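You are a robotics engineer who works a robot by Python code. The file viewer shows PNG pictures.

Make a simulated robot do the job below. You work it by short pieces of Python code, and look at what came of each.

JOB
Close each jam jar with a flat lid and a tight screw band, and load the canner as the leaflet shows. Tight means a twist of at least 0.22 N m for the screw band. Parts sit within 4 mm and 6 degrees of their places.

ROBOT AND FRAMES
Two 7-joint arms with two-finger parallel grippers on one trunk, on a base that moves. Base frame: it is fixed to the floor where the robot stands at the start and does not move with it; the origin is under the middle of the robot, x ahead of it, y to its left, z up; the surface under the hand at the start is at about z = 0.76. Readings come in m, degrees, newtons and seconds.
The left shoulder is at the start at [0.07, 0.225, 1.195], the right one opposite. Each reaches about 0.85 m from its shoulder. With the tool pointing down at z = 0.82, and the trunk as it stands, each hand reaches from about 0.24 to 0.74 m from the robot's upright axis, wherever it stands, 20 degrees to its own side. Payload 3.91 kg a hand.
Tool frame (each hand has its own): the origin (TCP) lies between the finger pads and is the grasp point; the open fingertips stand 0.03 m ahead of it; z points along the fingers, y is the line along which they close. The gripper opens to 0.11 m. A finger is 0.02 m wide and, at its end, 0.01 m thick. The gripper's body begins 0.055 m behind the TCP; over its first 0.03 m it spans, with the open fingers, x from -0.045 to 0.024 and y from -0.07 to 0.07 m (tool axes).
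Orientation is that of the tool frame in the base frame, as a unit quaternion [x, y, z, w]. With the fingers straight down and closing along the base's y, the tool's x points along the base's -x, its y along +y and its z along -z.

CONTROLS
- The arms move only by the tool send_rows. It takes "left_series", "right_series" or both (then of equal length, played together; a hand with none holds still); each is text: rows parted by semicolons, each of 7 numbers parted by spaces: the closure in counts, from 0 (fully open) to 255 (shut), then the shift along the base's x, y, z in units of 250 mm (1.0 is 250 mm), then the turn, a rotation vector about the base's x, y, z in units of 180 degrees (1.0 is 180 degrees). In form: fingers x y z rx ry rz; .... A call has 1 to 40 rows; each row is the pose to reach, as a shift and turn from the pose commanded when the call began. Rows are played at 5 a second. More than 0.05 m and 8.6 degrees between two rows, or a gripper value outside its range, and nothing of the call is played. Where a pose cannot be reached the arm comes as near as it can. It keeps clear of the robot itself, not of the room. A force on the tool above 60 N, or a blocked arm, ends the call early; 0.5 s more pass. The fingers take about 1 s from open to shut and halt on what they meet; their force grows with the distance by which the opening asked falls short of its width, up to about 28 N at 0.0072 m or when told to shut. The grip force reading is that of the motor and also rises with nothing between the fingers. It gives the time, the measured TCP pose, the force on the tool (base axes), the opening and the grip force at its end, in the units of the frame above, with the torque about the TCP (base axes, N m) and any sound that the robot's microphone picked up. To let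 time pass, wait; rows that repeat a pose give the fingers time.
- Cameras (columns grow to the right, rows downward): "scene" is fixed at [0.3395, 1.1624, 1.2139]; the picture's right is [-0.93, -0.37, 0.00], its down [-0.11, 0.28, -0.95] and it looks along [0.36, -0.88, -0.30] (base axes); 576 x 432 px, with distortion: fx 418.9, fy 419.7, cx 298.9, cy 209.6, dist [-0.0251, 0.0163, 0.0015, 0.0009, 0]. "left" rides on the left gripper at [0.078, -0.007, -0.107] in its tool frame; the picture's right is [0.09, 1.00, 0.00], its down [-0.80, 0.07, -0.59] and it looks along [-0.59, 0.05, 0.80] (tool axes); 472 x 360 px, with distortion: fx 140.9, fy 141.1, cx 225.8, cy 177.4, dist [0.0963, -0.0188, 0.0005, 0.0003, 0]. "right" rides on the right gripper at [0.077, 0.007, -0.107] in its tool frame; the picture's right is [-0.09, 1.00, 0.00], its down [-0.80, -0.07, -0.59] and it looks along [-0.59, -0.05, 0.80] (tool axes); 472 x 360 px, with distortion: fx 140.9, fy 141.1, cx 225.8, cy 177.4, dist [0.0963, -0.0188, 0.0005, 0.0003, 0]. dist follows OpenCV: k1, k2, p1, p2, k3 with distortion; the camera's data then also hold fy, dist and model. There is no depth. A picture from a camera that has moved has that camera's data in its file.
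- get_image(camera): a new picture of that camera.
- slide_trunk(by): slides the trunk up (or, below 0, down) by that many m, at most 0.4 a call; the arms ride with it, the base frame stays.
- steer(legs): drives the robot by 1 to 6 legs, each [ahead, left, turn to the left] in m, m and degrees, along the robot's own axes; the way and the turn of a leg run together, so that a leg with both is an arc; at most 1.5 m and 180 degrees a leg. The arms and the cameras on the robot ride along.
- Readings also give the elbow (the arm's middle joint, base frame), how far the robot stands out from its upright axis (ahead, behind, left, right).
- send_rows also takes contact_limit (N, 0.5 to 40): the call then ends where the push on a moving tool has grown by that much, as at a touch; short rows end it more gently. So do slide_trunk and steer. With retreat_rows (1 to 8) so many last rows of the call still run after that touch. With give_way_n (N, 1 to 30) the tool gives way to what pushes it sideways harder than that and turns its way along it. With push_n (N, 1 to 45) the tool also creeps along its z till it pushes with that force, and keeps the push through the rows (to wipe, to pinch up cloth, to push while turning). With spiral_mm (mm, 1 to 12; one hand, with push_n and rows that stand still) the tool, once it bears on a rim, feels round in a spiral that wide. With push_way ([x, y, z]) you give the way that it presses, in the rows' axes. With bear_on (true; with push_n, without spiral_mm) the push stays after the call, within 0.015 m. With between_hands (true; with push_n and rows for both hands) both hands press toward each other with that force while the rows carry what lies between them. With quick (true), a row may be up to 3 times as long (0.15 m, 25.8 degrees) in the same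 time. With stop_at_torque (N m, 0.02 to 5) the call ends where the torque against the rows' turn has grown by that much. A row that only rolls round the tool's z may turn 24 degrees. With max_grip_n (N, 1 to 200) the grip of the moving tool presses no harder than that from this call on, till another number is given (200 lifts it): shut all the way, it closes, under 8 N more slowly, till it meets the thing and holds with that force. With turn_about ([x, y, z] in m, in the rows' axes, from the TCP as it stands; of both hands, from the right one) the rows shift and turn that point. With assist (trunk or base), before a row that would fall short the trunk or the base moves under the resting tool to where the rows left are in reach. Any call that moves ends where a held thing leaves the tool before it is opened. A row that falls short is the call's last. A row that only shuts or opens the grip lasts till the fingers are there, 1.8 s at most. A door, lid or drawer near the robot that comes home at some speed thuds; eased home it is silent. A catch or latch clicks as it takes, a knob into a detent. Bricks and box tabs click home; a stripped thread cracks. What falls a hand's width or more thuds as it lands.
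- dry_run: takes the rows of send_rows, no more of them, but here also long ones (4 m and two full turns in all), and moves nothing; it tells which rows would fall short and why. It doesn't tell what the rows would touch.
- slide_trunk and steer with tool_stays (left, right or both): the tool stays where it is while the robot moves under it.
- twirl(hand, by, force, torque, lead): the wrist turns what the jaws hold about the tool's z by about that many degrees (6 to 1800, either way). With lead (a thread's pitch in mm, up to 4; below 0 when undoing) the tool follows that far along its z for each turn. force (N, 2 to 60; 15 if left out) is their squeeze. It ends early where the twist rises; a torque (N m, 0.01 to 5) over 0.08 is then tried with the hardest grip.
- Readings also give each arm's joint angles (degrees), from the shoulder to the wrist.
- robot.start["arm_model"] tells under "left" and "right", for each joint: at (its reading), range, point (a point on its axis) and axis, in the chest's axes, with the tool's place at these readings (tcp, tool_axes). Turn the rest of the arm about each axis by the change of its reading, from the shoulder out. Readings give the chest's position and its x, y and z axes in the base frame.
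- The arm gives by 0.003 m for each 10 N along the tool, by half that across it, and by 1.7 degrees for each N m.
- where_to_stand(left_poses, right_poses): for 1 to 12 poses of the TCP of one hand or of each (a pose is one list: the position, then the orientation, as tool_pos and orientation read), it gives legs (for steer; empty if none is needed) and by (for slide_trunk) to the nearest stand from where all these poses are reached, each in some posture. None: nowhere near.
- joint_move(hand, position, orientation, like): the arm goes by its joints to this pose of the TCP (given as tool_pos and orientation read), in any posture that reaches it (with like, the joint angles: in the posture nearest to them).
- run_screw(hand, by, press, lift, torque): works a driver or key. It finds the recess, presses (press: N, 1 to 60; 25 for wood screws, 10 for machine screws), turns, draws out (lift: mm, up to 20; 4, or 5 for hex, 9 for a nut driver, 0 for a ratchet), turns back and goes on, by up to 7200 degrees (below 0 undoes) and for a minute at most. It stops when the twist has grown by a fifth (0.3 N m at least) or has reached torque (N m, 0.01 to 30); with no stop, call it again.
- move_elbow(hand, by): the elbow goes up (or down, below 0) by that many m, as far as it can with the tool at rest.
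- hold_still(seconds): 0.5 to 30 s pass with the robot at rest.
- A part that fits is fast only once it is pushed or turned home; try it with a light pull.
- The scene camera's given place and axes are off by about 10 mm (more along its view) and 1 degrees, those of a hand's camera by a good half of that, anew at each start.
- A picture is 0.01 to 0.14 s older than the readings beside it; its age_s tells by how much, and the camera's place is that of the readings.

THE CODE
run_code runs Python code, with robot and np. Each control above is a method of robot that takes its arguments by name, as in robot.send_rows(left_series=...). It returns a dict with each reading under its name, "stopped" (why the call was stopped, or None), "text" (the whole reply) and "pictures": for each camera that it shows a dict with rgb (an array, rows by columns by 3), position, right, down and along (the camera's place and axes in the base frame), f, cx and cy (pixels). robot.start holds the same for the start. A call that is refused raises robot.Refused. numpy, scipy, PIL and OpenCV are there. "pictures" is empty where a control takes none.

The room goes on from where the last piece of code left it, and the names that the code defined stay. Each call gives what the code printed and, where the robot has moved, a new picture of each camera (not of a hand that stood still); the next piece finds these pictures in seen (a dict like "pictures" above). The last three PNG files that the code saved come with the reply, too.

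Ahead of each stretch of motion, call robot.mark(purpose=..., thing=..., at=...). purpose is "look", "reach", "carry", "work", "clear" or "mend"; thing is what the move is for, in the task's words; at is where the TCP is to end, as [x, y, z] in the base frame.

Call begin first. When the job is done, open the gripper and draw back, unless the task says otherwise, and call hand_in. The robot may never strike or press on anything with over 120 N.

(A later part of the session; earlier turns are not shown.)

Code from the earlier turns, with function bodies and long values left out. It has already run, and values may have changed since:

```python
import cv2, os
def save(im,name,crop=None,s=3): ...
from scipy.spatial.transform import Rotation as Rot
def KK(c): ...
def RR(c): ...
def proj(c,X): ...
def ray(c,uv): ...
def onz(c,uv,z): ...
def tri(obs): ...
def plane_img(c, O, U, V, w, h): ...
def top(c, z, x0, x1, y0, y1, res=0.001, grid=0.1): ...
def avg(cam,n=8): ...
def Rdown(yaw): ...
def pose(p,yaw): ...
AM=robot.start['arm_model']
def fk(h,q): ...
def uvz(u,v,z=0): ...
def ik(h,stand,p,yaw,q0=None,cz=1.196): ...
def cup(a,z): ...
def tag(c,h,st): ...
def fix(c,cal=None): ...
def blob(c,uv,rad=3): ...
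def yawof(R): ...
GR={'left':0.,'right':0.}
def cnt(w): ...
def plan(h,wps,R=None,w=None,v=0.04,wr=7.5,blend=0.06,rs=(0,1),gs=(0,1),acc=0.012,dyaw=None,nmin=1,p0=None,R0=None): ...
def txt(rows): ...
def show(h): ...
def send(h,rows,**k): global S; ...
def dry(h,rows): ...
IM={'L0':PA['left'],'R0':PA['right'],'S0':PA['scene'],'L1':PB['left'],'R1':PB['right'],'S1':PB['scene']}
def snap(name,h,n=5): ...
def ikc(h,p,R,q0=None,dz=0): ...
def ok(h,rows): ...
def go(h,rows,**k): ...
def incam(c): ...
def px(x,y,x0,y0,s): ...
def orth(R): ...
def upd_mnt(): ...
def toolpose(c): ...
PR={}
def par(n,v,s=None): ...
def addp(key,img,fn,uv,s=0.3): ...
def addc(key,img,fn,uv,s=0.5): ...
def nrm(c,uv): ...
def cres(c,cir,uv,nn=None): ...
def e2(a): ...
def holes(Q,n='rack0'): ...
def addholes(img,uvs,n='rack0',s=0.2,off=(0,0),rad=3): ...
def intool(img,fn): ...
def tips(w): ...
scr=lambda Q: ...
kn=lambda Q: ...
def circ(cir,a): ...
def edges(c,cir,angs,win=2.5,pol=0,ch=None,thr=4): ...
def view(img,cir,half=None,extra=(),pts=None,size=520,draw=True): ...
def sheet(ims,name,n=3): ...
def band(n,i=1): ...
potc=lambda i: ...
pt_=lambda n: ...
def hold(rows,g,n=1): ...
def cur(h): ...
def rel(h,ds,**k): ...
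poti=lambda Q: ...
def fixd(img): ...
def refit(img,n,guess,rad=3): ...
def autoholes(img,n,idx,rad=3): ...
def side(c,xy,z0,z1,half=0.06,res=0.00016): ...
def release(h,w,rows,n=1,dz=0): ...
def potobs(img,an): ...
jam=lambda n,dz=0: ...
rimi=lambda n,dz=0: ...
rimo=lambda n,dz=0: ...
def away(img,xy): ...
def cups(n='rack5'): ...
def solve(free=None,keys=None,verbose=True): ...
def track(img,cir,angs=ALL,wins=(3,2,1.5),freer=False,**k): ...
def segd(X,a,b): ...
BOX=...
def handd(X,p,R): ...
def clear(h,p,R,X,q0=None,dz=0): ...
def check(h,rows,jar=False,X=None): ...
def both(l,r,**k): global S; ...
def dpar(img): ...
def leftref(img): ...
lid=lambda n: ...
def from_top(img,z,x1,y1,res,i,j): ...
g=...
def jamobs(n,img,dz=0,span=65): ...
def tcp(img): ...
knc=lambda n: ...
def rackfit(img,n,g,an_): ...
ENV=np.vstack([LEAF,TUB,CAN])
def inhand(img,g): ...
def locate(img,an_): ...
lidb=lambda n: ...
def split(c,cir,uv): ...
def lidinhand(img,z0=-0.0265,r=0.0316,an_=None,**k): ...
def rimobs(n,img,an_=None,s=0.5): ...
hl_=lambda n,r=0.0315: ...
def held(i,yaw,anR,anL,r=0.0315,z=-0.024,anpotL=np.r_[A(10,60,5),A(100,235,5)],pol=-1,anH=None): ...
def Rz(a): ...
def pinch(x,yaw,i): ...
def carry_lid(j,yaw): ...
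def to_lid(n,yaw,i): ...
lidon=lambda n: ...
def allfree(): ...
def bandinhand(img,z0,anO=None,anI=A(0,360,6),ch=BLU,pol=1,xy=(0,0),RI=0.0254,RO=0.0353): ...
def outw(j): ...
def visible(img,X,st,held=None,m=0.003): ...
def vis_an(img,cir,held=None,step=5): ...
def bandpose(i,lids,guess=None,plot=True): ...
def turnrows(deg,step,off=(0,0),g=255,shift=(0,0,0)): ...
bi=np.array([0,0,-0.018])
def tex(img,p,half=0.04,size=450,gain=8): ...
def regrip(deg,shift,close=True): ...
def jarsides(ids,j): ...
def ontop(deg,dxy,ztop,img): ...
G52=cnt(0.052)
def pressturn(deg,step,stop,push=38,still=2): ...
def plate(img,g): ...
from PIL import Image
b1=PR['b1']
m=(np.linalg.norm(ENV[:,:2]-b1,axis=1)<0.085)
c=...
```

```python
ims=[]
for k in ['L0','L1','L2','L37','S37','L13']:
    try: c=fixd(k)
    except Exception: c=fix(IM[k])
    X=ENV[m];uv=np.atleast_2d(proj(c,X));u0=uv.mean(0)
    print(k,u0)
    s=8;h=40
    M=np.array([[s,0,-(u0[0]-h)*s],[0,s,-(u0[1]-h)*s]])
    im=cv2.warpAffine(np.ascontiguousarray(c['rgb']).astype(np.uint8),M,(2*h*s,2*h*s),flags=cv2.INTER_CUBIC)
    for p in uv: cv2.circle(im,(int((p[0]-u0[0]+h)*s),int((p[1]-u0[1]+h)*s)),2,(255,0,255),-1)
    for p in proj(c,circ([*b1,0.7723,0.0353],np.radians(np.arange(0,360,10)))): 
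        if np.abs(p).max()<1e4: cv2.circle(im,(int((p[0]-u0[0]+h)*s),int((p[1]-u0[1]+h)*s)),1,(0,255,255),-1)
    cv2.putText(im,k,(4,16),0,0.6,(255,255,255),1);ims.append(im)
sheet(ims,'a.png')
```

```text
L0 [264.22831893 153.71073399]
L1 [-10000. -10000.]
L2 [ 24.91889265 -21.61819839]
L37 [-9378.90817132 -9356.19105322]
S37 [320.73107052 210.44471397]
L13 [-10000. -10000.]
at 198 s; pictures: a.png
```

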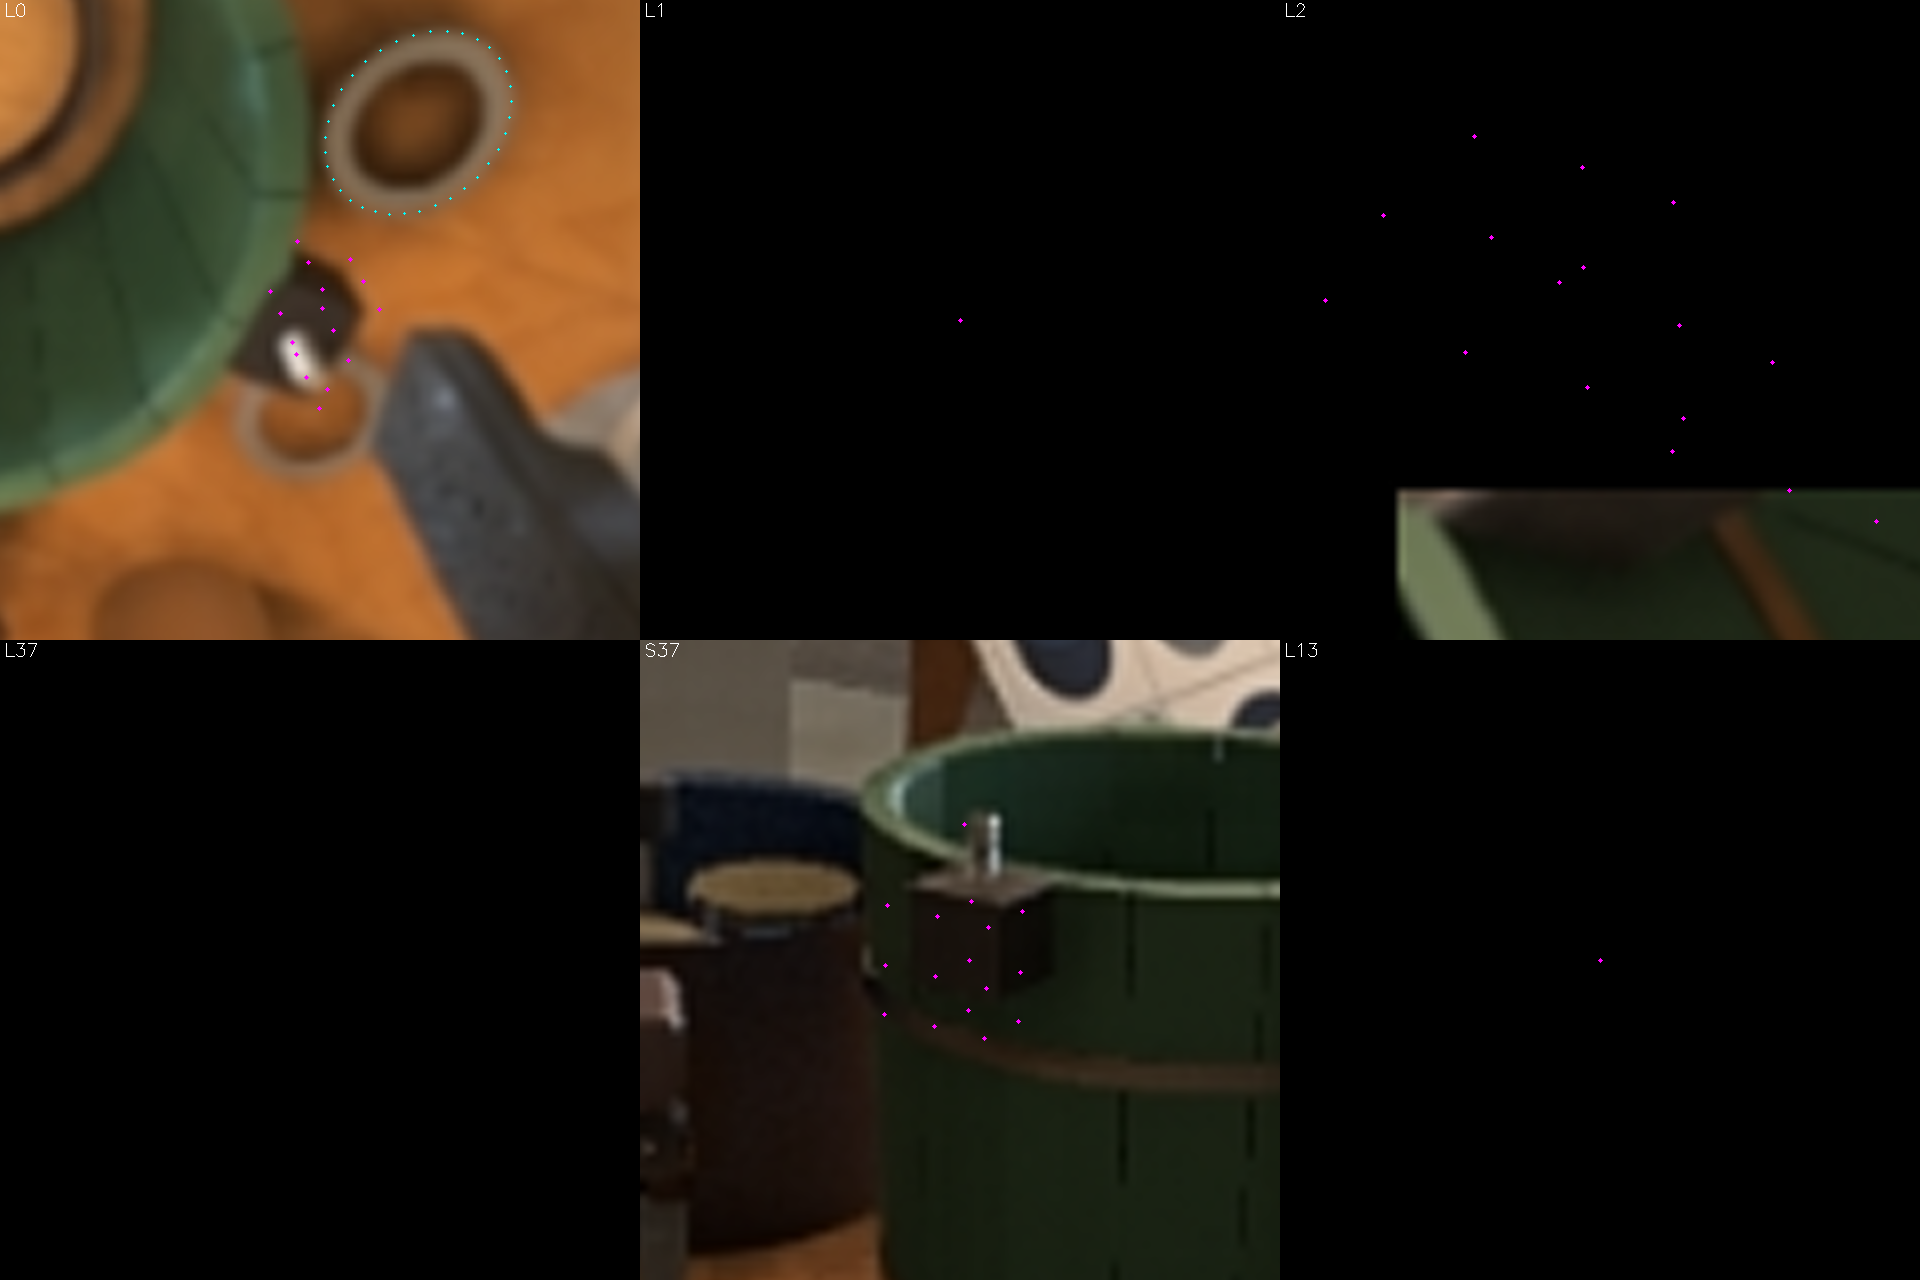

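```python
p,R=cur('left');p0=p-[0,0,0.0143]
tgt=[0.785,0.185,0.955]
rows=plan('left',[p+[0,0,0.045],tgt],R=Rdown(-83),w=0.086,v=0.02,acc=0.006,blend=0.02,rs=(0.3,1),gs=(0.45,1),p0=p0,R0=R)
print((rows[:,:4]*[1,250,250,250]).round(1))
robot.mark(purpose='clear',thing='screw band',at=tgt)
go('left',rows)
snap('L54','left',8);snap('R54','right',8)
save(IM['L54'],'a.png',s=3);save(IM['R54'],'b.png',s=3)
```

```text
[[134.5   0.    0.    5.9]
 [134.5   0.    0.   17.8]
 [134.5   0.    0.   35.6]
 [111.7  -0.6   2.9  55. ]
 [ 83.7  -2.9  13.1  69.3]
 [ 65.   -5.   22.3  76.5]
 [ 55.6  -6.   26.9  80.1]]
7 rows: every row is in reach
left t 199.4 p [0.7833 0.1893 0.9528] yaw -83.5 z [-0.006  0.004 -1.   ] w 0.0856 g 0.1 F [1.0, -0.6, -0.2] T [0.04, 0.01, 0.03] 
   q [92.6, 32.7, -109.2, 106.3, -72.5, -2.8, 91.9] elb [0.7439, 0.4582, 1.3069] chest [0.3449, 0.1676, 1.3007] stop None
   >> left joints allow a turn about the tool's z of: [280.0, -80.0]
at 199 s; pictures: scene, left, a.png, b.png
```

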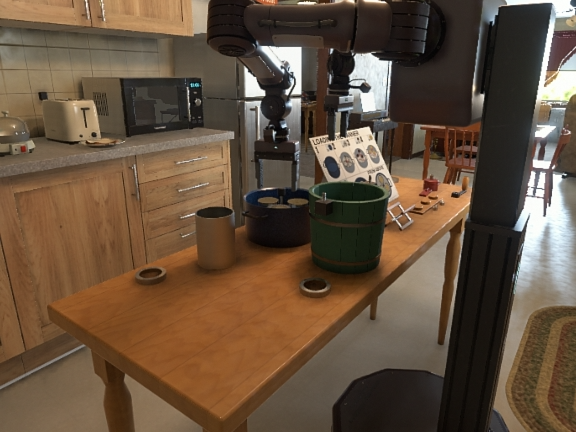

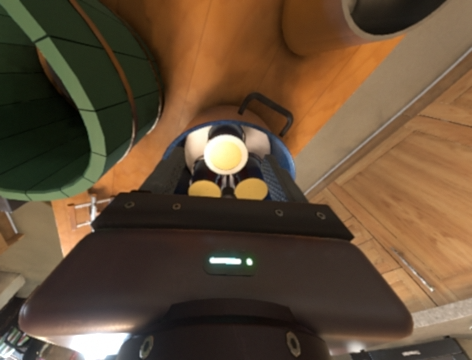

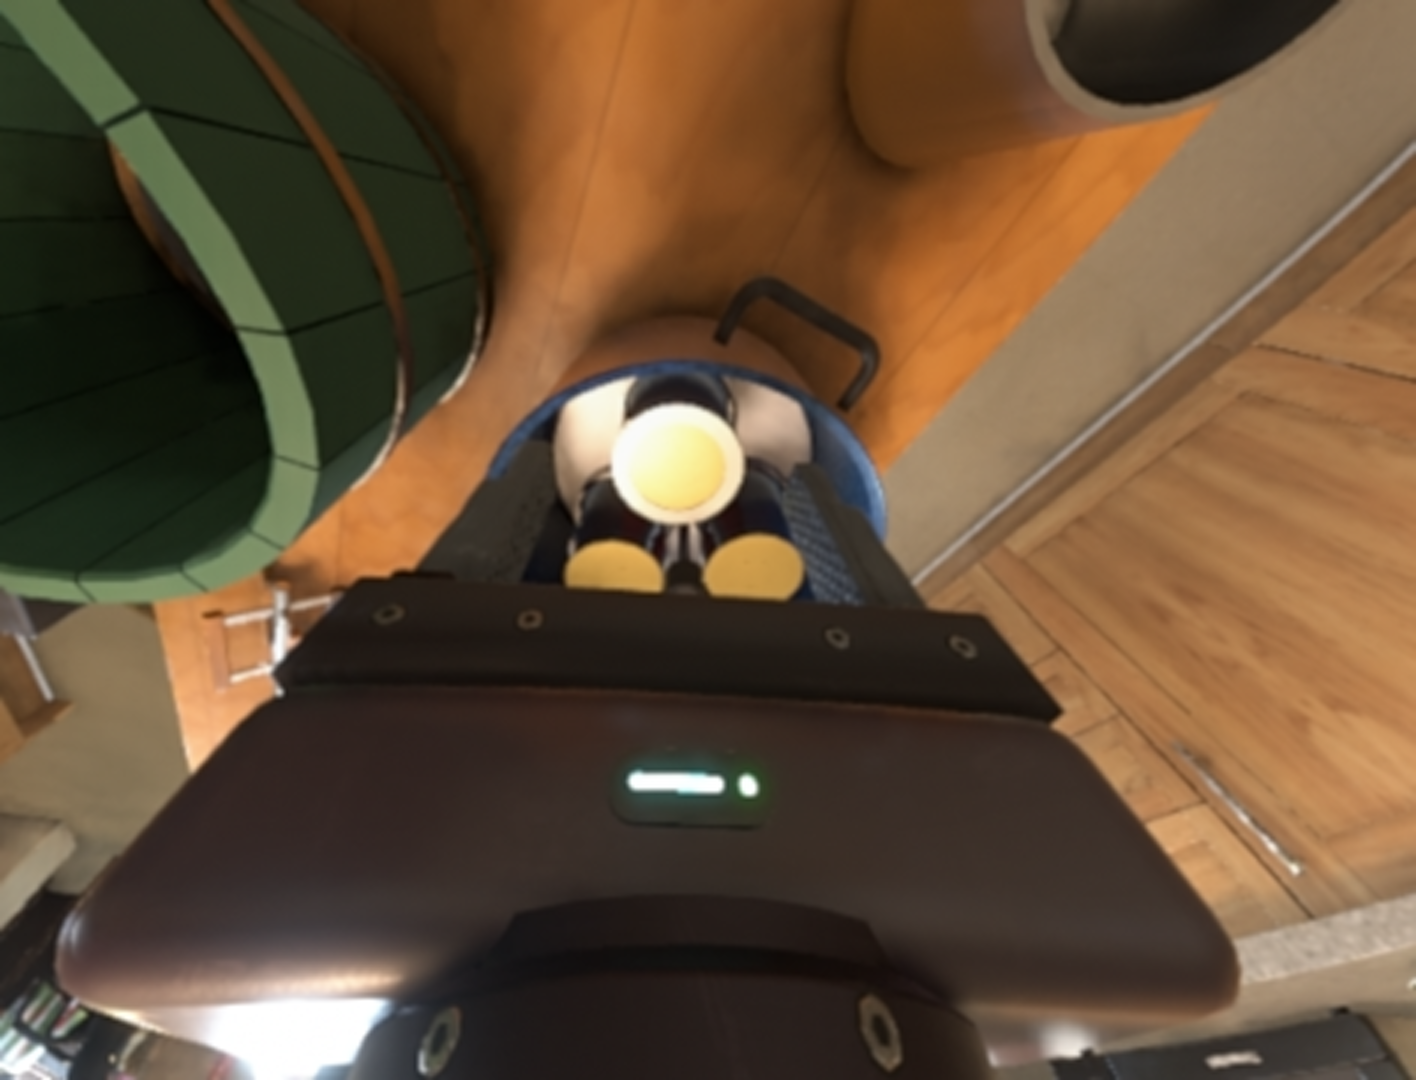

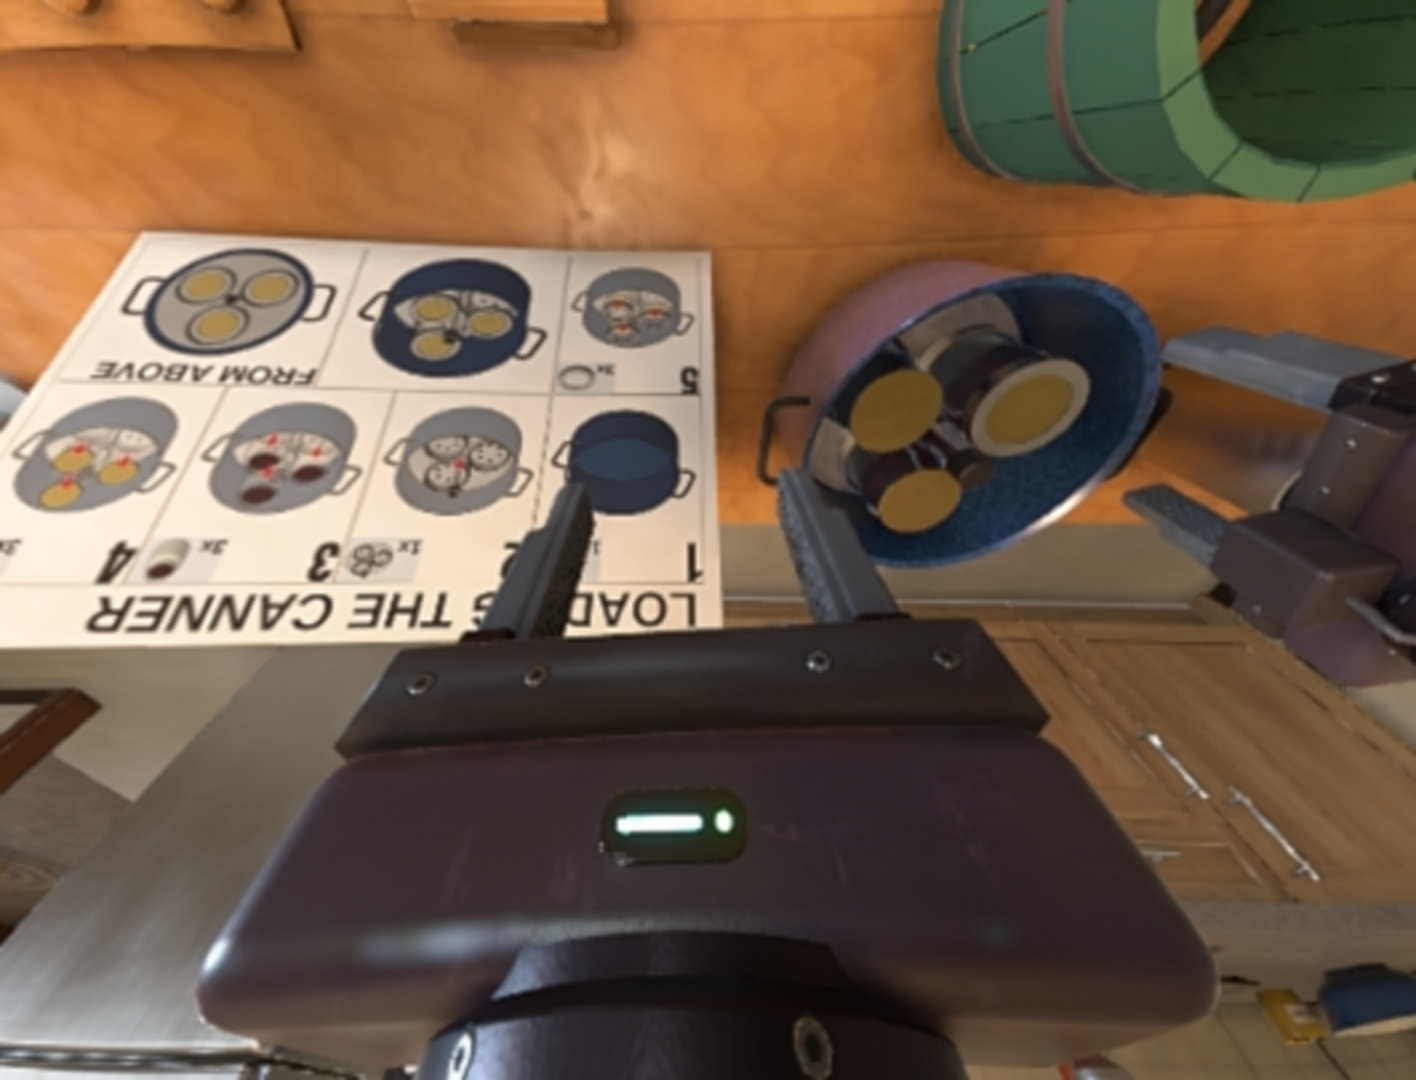

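```python
bandpose(54,['kB','kR'],guess=[0.790,0.159,0.860])
plate('L54',PR['rack7'][:2]);
tgt=[b1[0]-0.001,b1[1]+0.007,0.815]
rows=plan('left',[[0.775,0.30,0.955],[0.73,0.44,0.92],[0.60,0.44,0.84],tgt],R=Rdown(-86),w=0.086,v=0.035,acc=0.008,blend=0.07)
check('left',rows);print(len(rows));ok('left',rows)
p,R=cur('left');q=None
for r in rows:
    e,q,d,pts=clear('left',p+r[1:4]*.25,Rot.from_rotvec(r[4:]*np.pi)*R,ENV,q);print((p+r[1:4]*.25).round(3),round(e,1),q.round(0),{k:round(float(v),3) for k,v in d.items()})
print(AM['left']['range'])
```

```text
band [0.7896 0.1609 0.8602] tcp [0.7824 0.1891 0.9517] in hand [ 28.8   4.  -91.5] lids moved {'kB': [-0.8, 0.2], 'kR': [-0.3, 0.2]}
L54 plate [0.804  0.1097 0.766  0.099 ] 6 off the canner centre mm [ 1.9 -0.8]
clearance {'hand': (0.02, 15), 'flange': (0.024, 15), 'j6': (0.044, 15), 'fore': (0.104, 15)}
16
16 rows: every row is in reach
[0.783 0.197 0.953] 0.0 [  93.   35. -110.  105.  -72.   -2.   89.] {'hand': 0.039, 'flange': 0.116, 'j6': 0.176, 'fore': 0.246}
[0.782 0.213 0.953] 0.0 [  93.   37. -110.  107.  -72.   -2.   88.] {'hand': 0.038, 'flange': 0.115, 'j6': 0.175, 'fore': 0.246}
[0.78  0.236 0.954] 0.0 [  94.   42. -111.  110.  -71.   -3.   86.] {'hand': 0.038, 'flange': 0.115, 'j6': 0.176, 'fore': 0.247}
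[0.776 0.267 0.953] 0.0 [  94.   48. -112.  113.  -71.   -4.   82.] {'hand': 0.041, 'flange': 0.117, 'j6': 0.177, 'fore': 0.247}
[0.771 0.301 0.95 ] 0.0 [  95.   54. -114.  115.  -71.   -5.   78.] {'hand': 0.032, 'flange': 0.119, 'j6': 0.177, 'fore': 0.248}
[0.763 0.333 0.946] 0.0 [  95.   61. -116.  118.  -70.   -7.   73.] {'hand': 0.026, 'flange': 0.122, 'j6': 0.178, 'fore': 0.245}
[0.754 0.366 0.939] 0.0 [  95.   68. -117.  119.  -69.   -9.   68.] {'hand': 0.026, 'flange': 0.126, 'j6': 0.172, 'fore': 0.238}
[0.742 0.396 0.93 ] 0.0 [  95.   74. -119.  121.  -68.  -11.   62.] {'hand': 0.043, 'flange': 0.121, 'j6': 0.167, 'fore': 0.233}
[0.723 0.421 0.917] 0.0 [  93.   80. -121.  122.  -66.  -13.   56.] {'hand': 0.071, 'flange': 0.114, 'j6': 0.157, 'fore': 0.224}
[0.697 0.436 0.9  ] 0.0 [  91.   85. -123.  124.  -63.  -17.   52.] {'hand': 0.075, 'flange': 0.102, 'j6': 0.141, 'fore': 0.208}
[0.669 0.44  0.882] 0.0 [  88.   88. -126.  126.  -58.  -21.   49.] {'hand': 0.064, 'flange': 0.086, 'j6': 0.121, 'fore': 0.189}
[0.64  0.439 0.864] 0.0 [  85.   89. -129.  128.  -52.  -25.   47.] {'hand': 0.056, 'flange': 0.071, 'j6': 0.102, 'fore': 0.169}
[0.616 0.433 0.845] 0.0 [  81.   87. -133.  128.  -45.  -29.   46.] {'hand': 0.047, 'flange': 0.055, 'j6': 0.083, 'fore': 0.148}
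[0.603 0.422 0.829] 0.0 [  78.   83. -135.  128.  -40.  -32.   47.] {'hand': 0.037, 'flange': 0.041, 'j6': 0.066, 'fore': 0.128}
[0.599 0.41  0.82 ] 0.0 [  76.   79. -135.  127.  -38.  -33.   49.] {'hand': 0.026, 'flange': 0.03, 'j6': 0.052, 'fore': 0.112}
[0.599 0.404 0.815] 0.0 [  75.   76. -135.  126.  -37.  -33.   51.] {'hand': 0.02, 'flange': 0.024, 'j6': 0.044, 'fore': 0.104}
[[-66.0, 170.0], [-23.0, 147.0], [-147.0, 147.0], [2.0, 144.0], [-84.0, 84.0], [-115.0, 115.0], [-172.0, 172.0]]
at 199 s; pictures: scene, a.png
```

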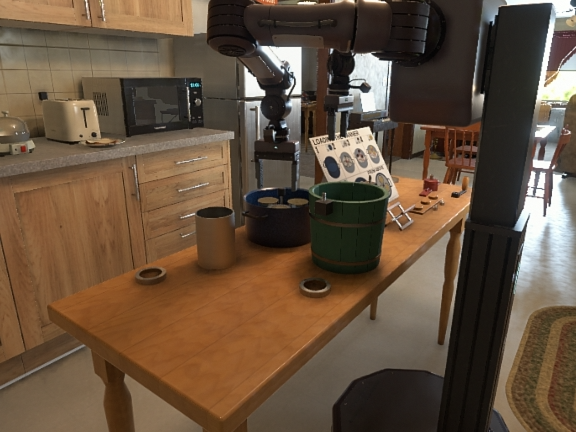

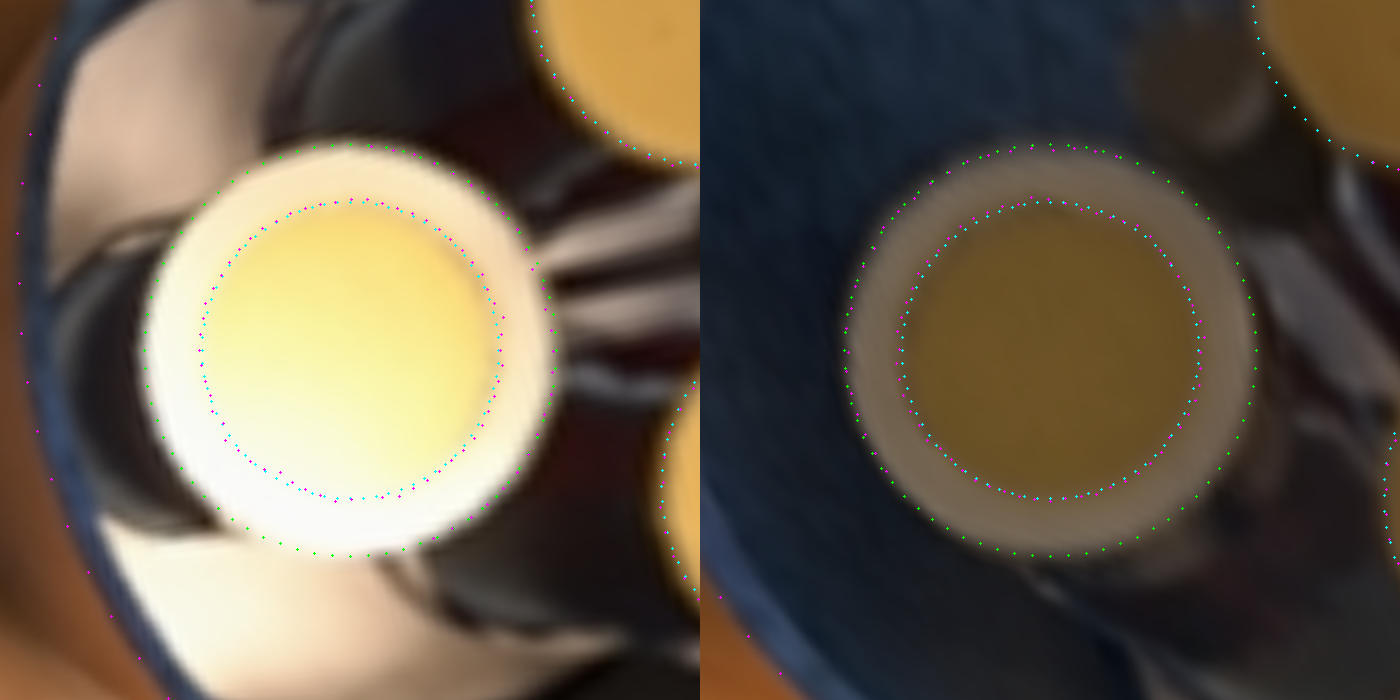

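```python
rows=plan('left',[[0.772,0.29,0.975],[0.715,0.44,0.92],[0.60,0.44,0.84],tgt],R=Rdown(-86),w=0.086,v=0.033,acc=0.008,blend=0.07)
assert check('left',rows)>0.018
robot.mark(purpose='reach',thing='screw band',at=[b1[0],b1[1],0.792])
go('left',rows)
snap('L55','left',8)
z=tcp('L55')[2];print(tcp('L55'))
yw=yawof(cur('left')[1]);g=Rz(-yw).apply(np.r_[b1,0.7723]-tcp('L55'));print(g)
x,v_=bandinhand('L55',0.7723-z,xy=g[:2]);sheet([v_],'a.png')
c=robot.get_image(camera='scene')['pictures']['scene'];save(c,'b.png',crop=(240,110,420,320),s=5)
```

```text
clearance {'hand': (0.02, 16), 'flange': (0.024, 16), 'j6': (0.044, 16), 'fore': (0.104, 16)}
17 rows: every row is in reach
left t 203.1 p [0.5997 0.4041 0.8146] yaw -86.3 z [-0.002  0.01  -1.   ] w 0.0856 g 0.0 F [0.1, 0.2, -0.2] T [-0.01, 0.0, -0.02] 
   q [65.1, 77.8, -124.7, 127.5, -39.7, -36.7, 50.5] elb [0.5872, 0.6429, 1.2569] chest [0.3432, 0.1689, 1.3] stop None
   >> left joints allow a turn about the tool's z of: [220.0, -120.0]
Traceback (most recent call last):
  File "code91", line 7, in <module>
    z=tcp('L55')[2];print(tcp('L55'))
      ~~~^^^^^^^
  File "code38", line 13, in tcp
    def tcp(img): p,R=toolpose(IM[img]);return p+PR['d'+img]
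                                                 ~~^^^^^^^^^
KeyError: 'dL55'
at 203 s; pictures: scene, left
```

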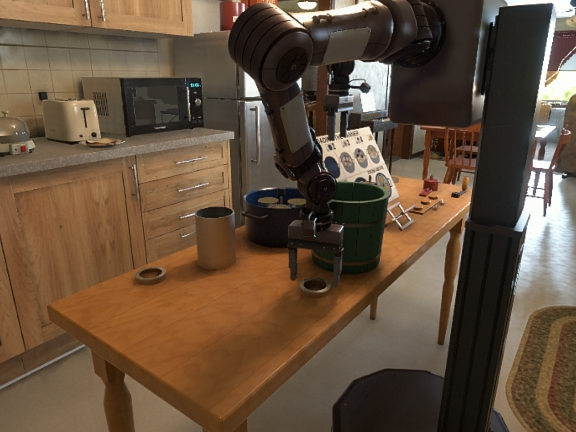

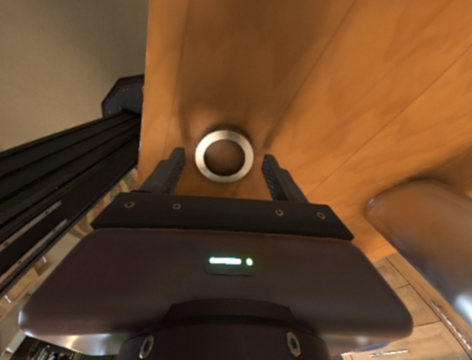

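```python
dpar('L55');p,R=cur('left');z=p[2]
yw=yawof(R);g=Rz(-yw).apply(np.r_[b1,0.7723]-p);print(g)
x,v_=bandinhand('L55',0.7723-z,xy=g[:2]);sheet([v_],'a.png')
c=avg('scene',5);save(c,'b.png',crop=(240,110,420,320),s=5)
```

```text
[ 0.00717818 -0.00026793 -0.0423    ]
L55 band in hand mm [  6.82   0.29 -41.16] rms 0.15 60 21 at z0 [  7.35   0.34 -42.3   25.51]
at 203 s; pictures: a.png, b.png
```

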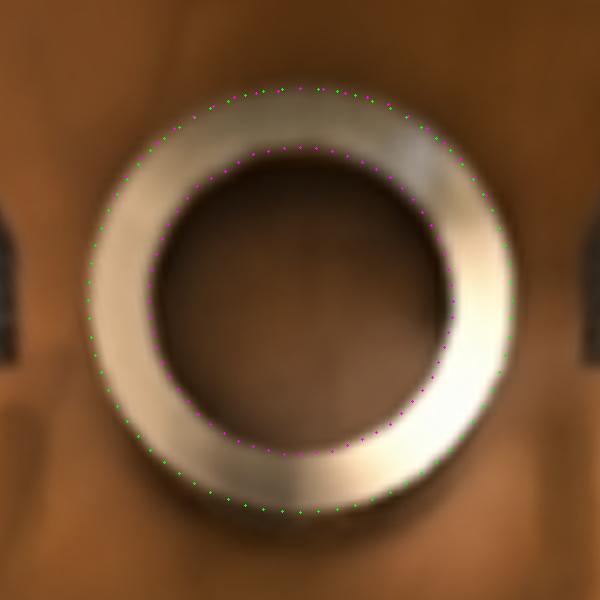

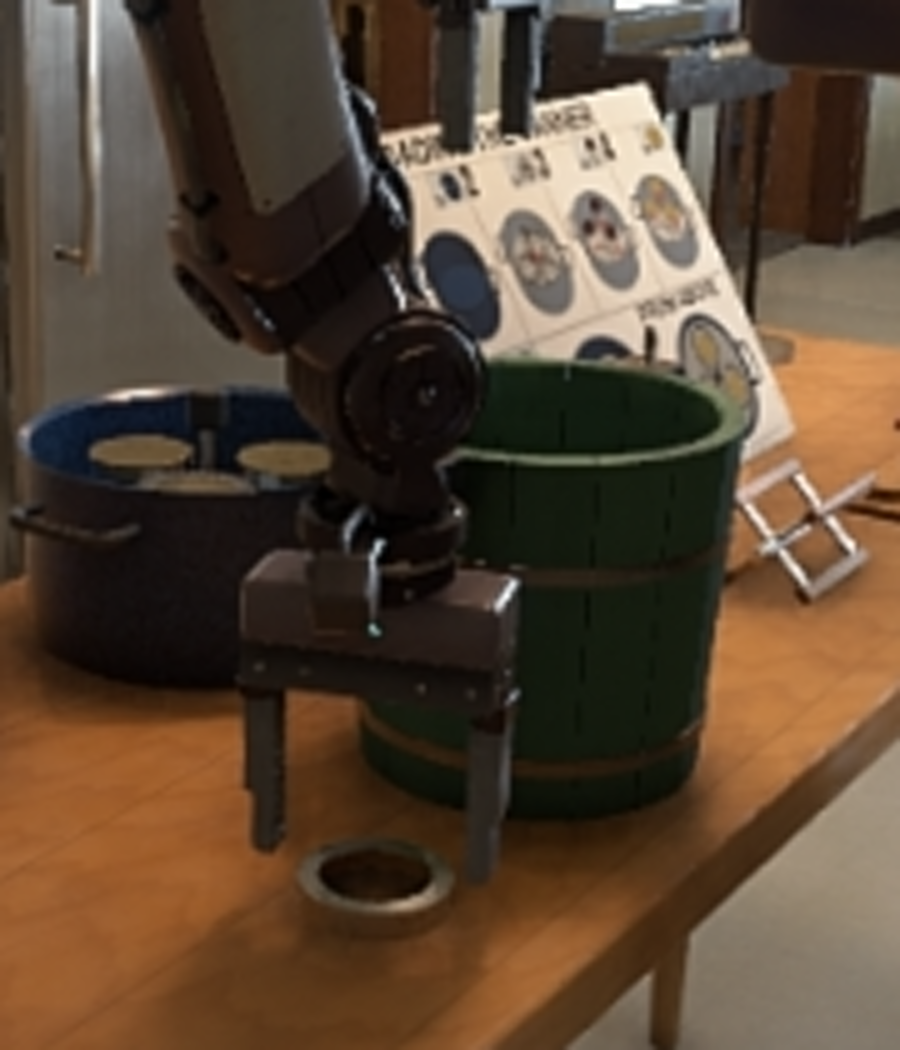

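```python
d=Rz(yw).apply([0.0066,0.0003,0]);d[2]=0.792-z
rows=rel('left',[d],R=Rdown(yw),v=0.008,acc=0.004)
go('left',hold(rows,255),contact_limit=6)
snap('L56','left',8);dpar('L56');p,R=cur('left')
x,v_=bandinhand('L56',0.7723-p[2]);sheet([v_],'a.png')
```

```text
5 rows: every row is in reach
left t 205.7 p [0.5988 0.3986 0.7912] yaw -86.3 z [ 0.005 -0.    -1.   ] w 0.0682 g 27.9 F [-0.6, -0.5, 0.8] T [0.02, 0.03, -0.01] 
   q [58.1, 74.4, -120.9, 123.4, -35.3, -37.2, 48.4] elb [0.5952, 0.6341, 1.2385] chest [0.343, 0.169, 1.3003] stop None
   >> left joints allow a turn about the tool's z of: [220.0, -120.0]
L56 band in hand mm [  1.03  -0.1  -18.01] rms 0.12 58 21 at z0 [  1.55  -0.05 -18.9   25.54]
at 206 s; pictures: scene, left, a.png
```

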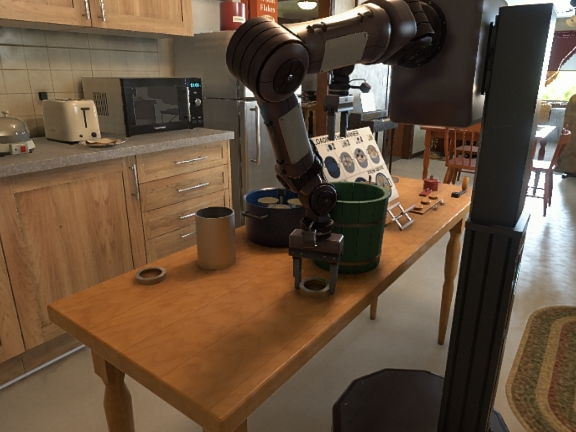

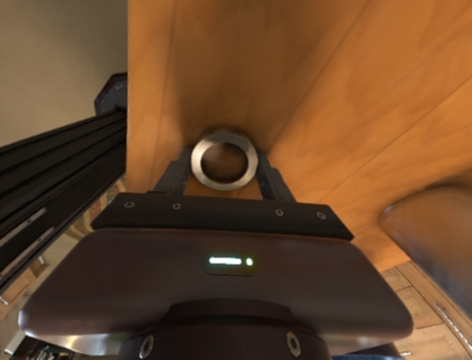

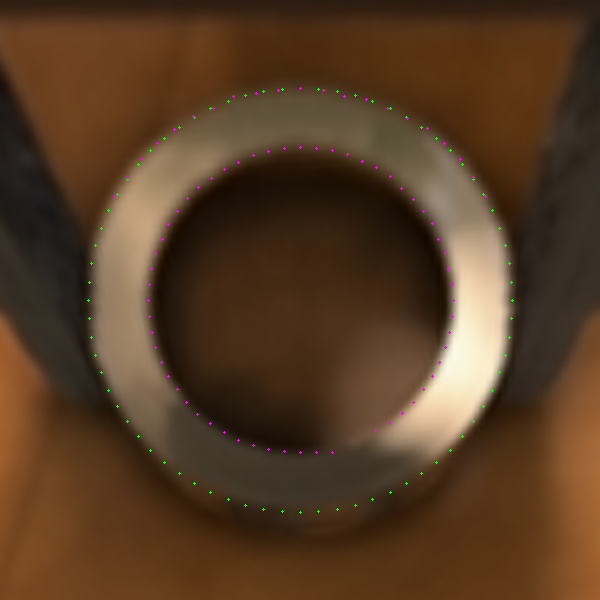

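```python
bi=np.array([0.0013,0,-0.0186])
PR['kB']=np.array([0.8535,0.0965]);J=np.array([0.7665,0.0738]);o=outw('jR')
T=J-Rz(-84).apply(bi)[:2]
wp=[[0.599,0.402,0.806],[0.608,0.44,0.84],[0.715,0.44,0.92],[0.768,0.29,0.985],[*(T+0.008*o),0.975],[*(T+0.006*o),0.925],[*(T+0.001*o),0.904]]
rows=plan('left',wp,R=Rdown(-84),v=0.03,acc=0.004,blend=[0.01,0.05,0.07,0.07,0.035,0.01])
assert check('left',rows)>0.017;print(len(rows))
robot.mark(purpose='carry',thing='screw band',at=[*T,0.883])
go('left',rows)
bp,l=bandpose(57,['kB','kR']);print(l)
```

```text
clearance {'hand': (0.019, 1), 'flange': (0.019, 0), 'j6': (0.027, 0), 'fore': (0.089, 0)}
28
28 rows: every row is in reach
left t 211.7 p [0.7653 0.0739 0.9049] yaw -84.3 z [-0.    -0.002 -1.   ] w 0.0682 g 28.1 F [0.6, -0.7, -0.5] T [0.01, 0.03, 0.01] 
   q [90.5, 8.4, -115.6, 89.4, -64.3, 0.5, 99.5] elb [0.7575, 0.3304, 1.2938] chest [0.3448, 0.1679, 1.3001] stop None
   >> left joints allow a turn about the tool's z of: [290.0, -80.0]
band [0.7657 0.0724 0.8867] tcp [0.7657 0.0735 0.9044] in hand [  1.1  -0.2 -17.7] lids moved {'kB': [0.0, -0.9], 'kR': [-0.7, -0.7]}
{'kB': array([0.85352171, 0.09559447]), 'kR': array([0.76591446, 0.07287312])}
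at 212 s; pictures: scene, left, a.png
```

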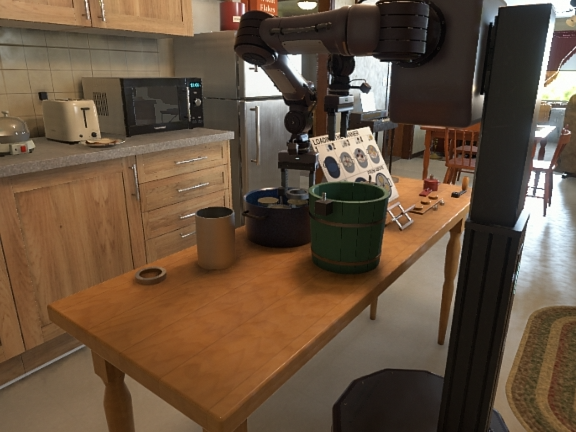

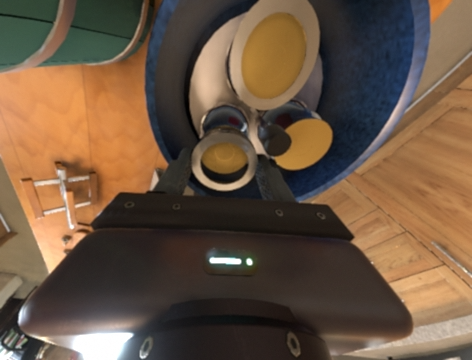

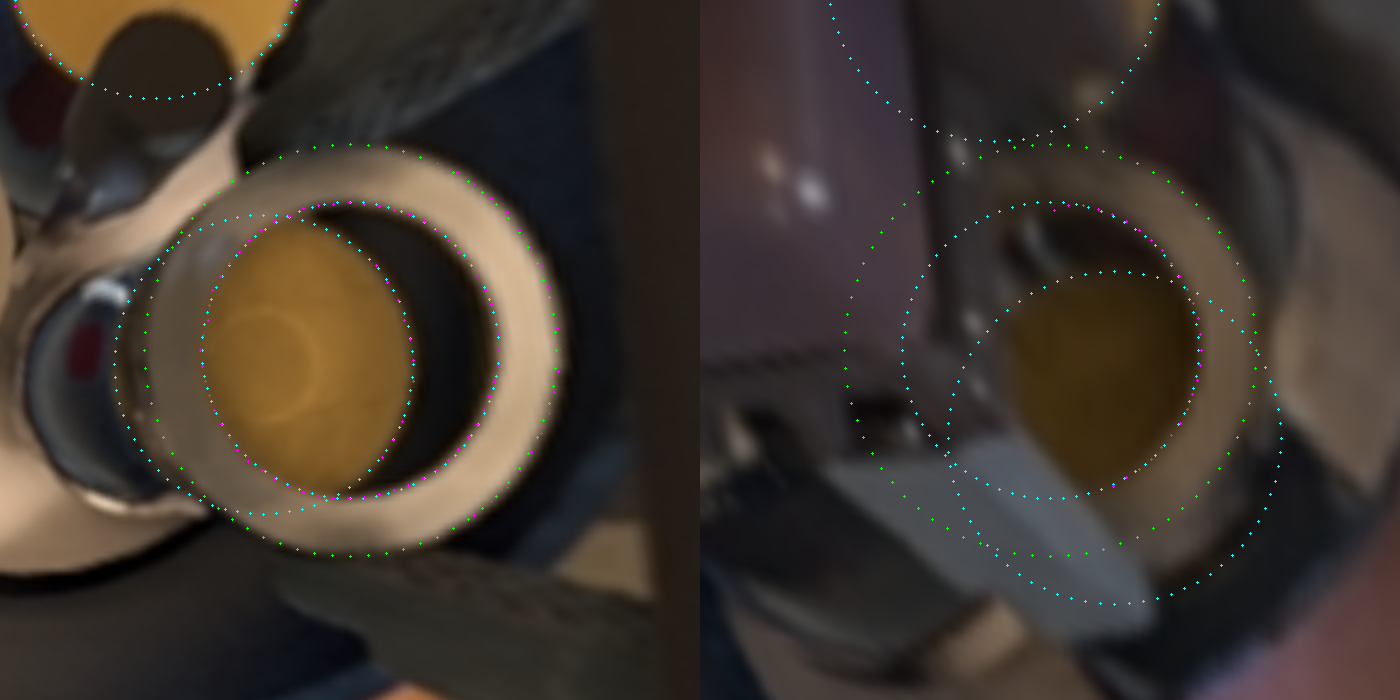

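```python
rows=rel('left',[[0.0003,0.0007,-0.008],[0.0003,0.0007,-0.025]],R=Rdown(-84),v=0.002,acc=0.002)
go('left',rows,contact_limit=3)
bp,l=bandpose(58,['kB']);print(l)
```

```text
13 rows: every row is in reach
left t 214.8 p [0.7663 0.0733 0.8825] yaw -83.7 z [ 0.    -0.002 -1.   ] w 0.0682 g 28.5 F [-0.2, -0.2, 0.2] T [0.01, -0.03, -0.03] 
   q [87.9, 7.6, -116.8, 86.9, -62.7, -0.9, 98.5] elb [0.753, 0.3312, 1.2813] chest [0.3448, 0.1678, 1.3] stop stopped in row 13 (left hand): the force on the tool changed by as much as was asked; the commanded pose now lies on the row's line, as far along as the tool got
   >> left joints allow a turn about the tool's z of: [290.0, -80.0]
   >> stopped in row 13 (left hand): the force on the tool changed by as much as was asked; the commanded pose now lies on the row's line, as far along as the tool got
band [0.7653 0.0726 0.8645] tcp [0.7655 0.0732 0.8816] in hand [  0.6  -0.2 -17.1] lids moved {'kB': [-0.6, -1.6]}
{'kB': array([0.8528595, 0.0949333])}
at 215 s; pictures: scene, left, a.png
```

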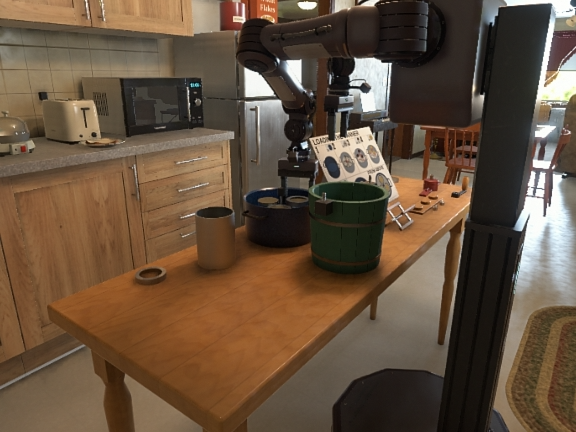

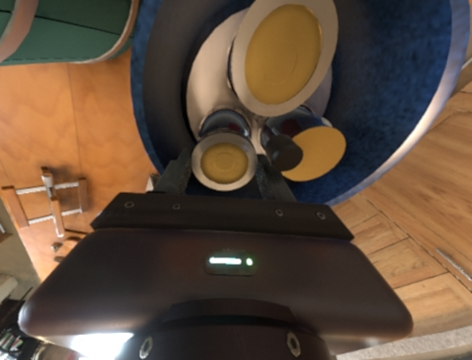

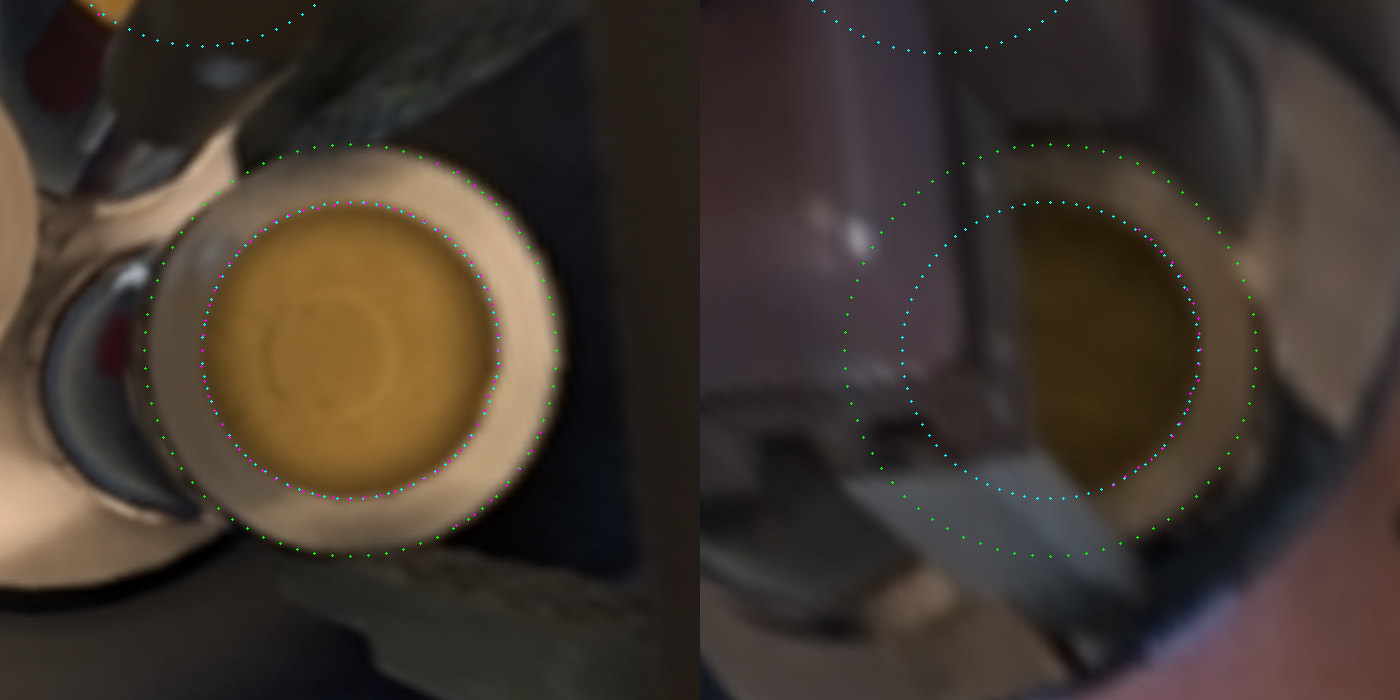

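```python
off=Rz(-84).apply([0.001,0,0])[:2]
robot.mark(purpose='work',thing='screw band',at=[0.766,0.073,0.879])
go('left',turnrows(-102,8.5,off),push_n=5,stop_at_torque=0.2)
bp,l=bandpose(59,['kB']);print(l)
```

```text
12 rows: every row is in reach
left t 217.6 p [0.7682 0.072  0.8808] yaw 174.4 z [-0.002 -0.002 -1.   ] w 0.0682 g 27.7 F [1.0, -0.1, 3.8] T [0.02, 0.03, 0.01] 
   q [99.0, -0.2, -132.6, 89.1, -47.4, 9.5, 6.6] elb [0.7467, 0.2941, 1.334] chest [0.3443, 0.1676, 1.3001] stop None
   >> left joints allow a turn about the tool's z of: [190.0, -190.0]
band [0.7664 0.0717 0.864 ] tcp [0.7673 0.0715 0.8812] in hand [  0.9  -0.  -17.2] lids moved {'kB': [-0.4, -0.8]}
{'kB': array([0.85310921, 0.09572204])}
at 218 s; pictures: scene, left, a.png
```

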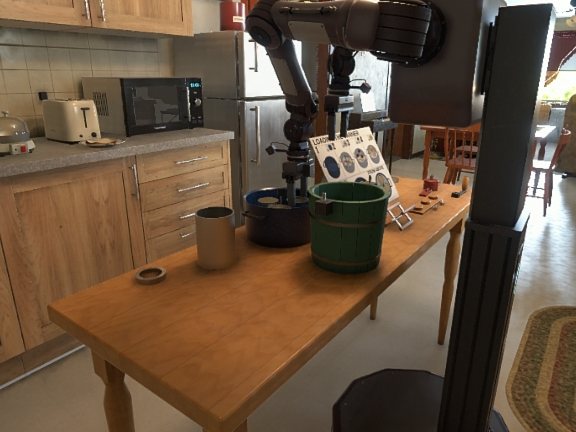

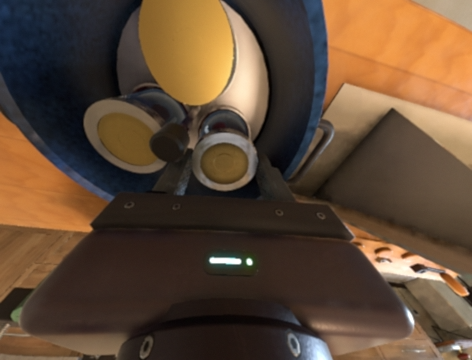

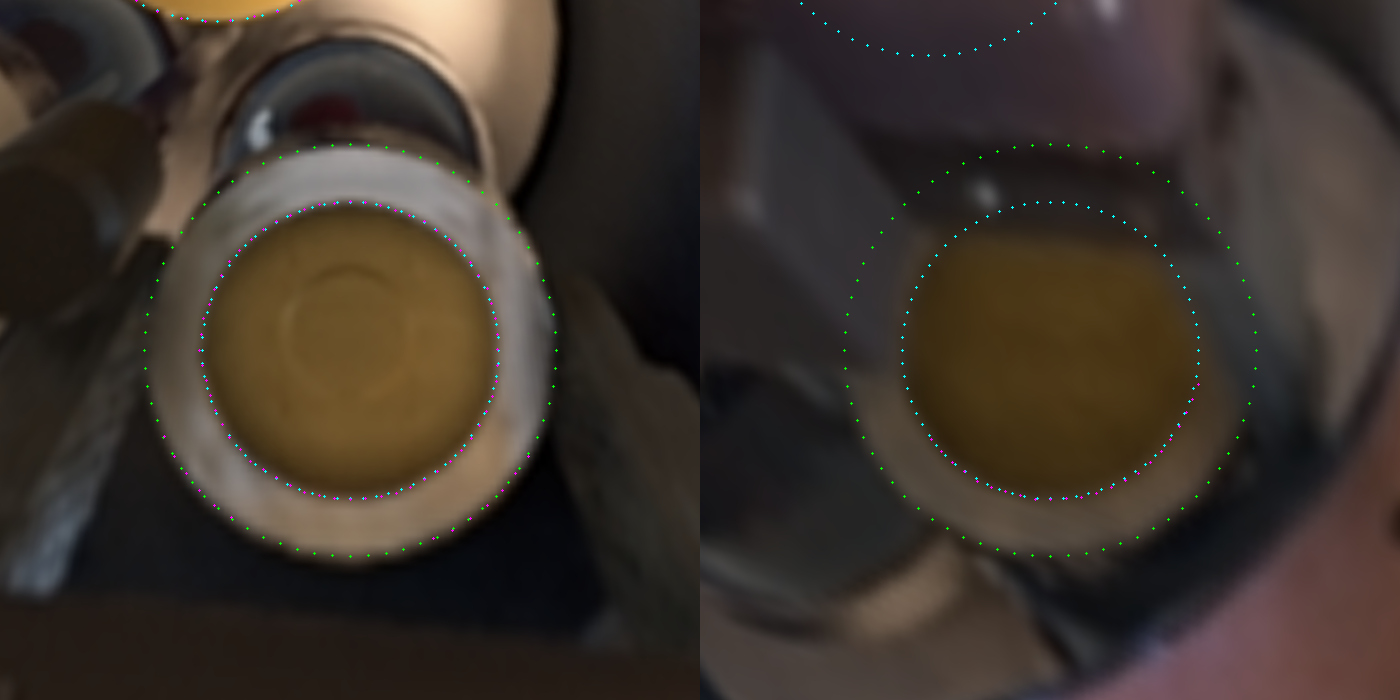

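```python
regrip(102,[-0.0006,0.0003,0.0012])
bp,l=bandpose(60,['kB'],guess=[0.766,0.0725,0.8637]);print(l)
```

```text
8 rows: every row is in reach
left t 220.6 p [0.7665 0.0723 0.8826] yaw -83.8 z [-0.001  0.001 -1.   ] w 0.069 g 27.7 F [-0.3, -0.6, 2.8] T [-0.02, 0.04, -0.01] 
   q [84.2, 9.0, -111.8, 85.4, -66.9, -4.0, 95.6] elb [0.7552, 0.3367, 1.2585] chest [0.3445, 0.1677, 1.3003] stop None
   >> left joints allow a turn about the tool's z of: [290.0, -80.0]
band [0.7661 0.0721 0.8637] tcp [0.7663 0.072  0.8819] in hand [ -0.1  -0.2 -18.2] lids moved {'kB': [-0.5, -1.9]}
{'kB': array([0.85298617, 0.09455061])}
at 221 s; pictures: scene, left, a.png
```

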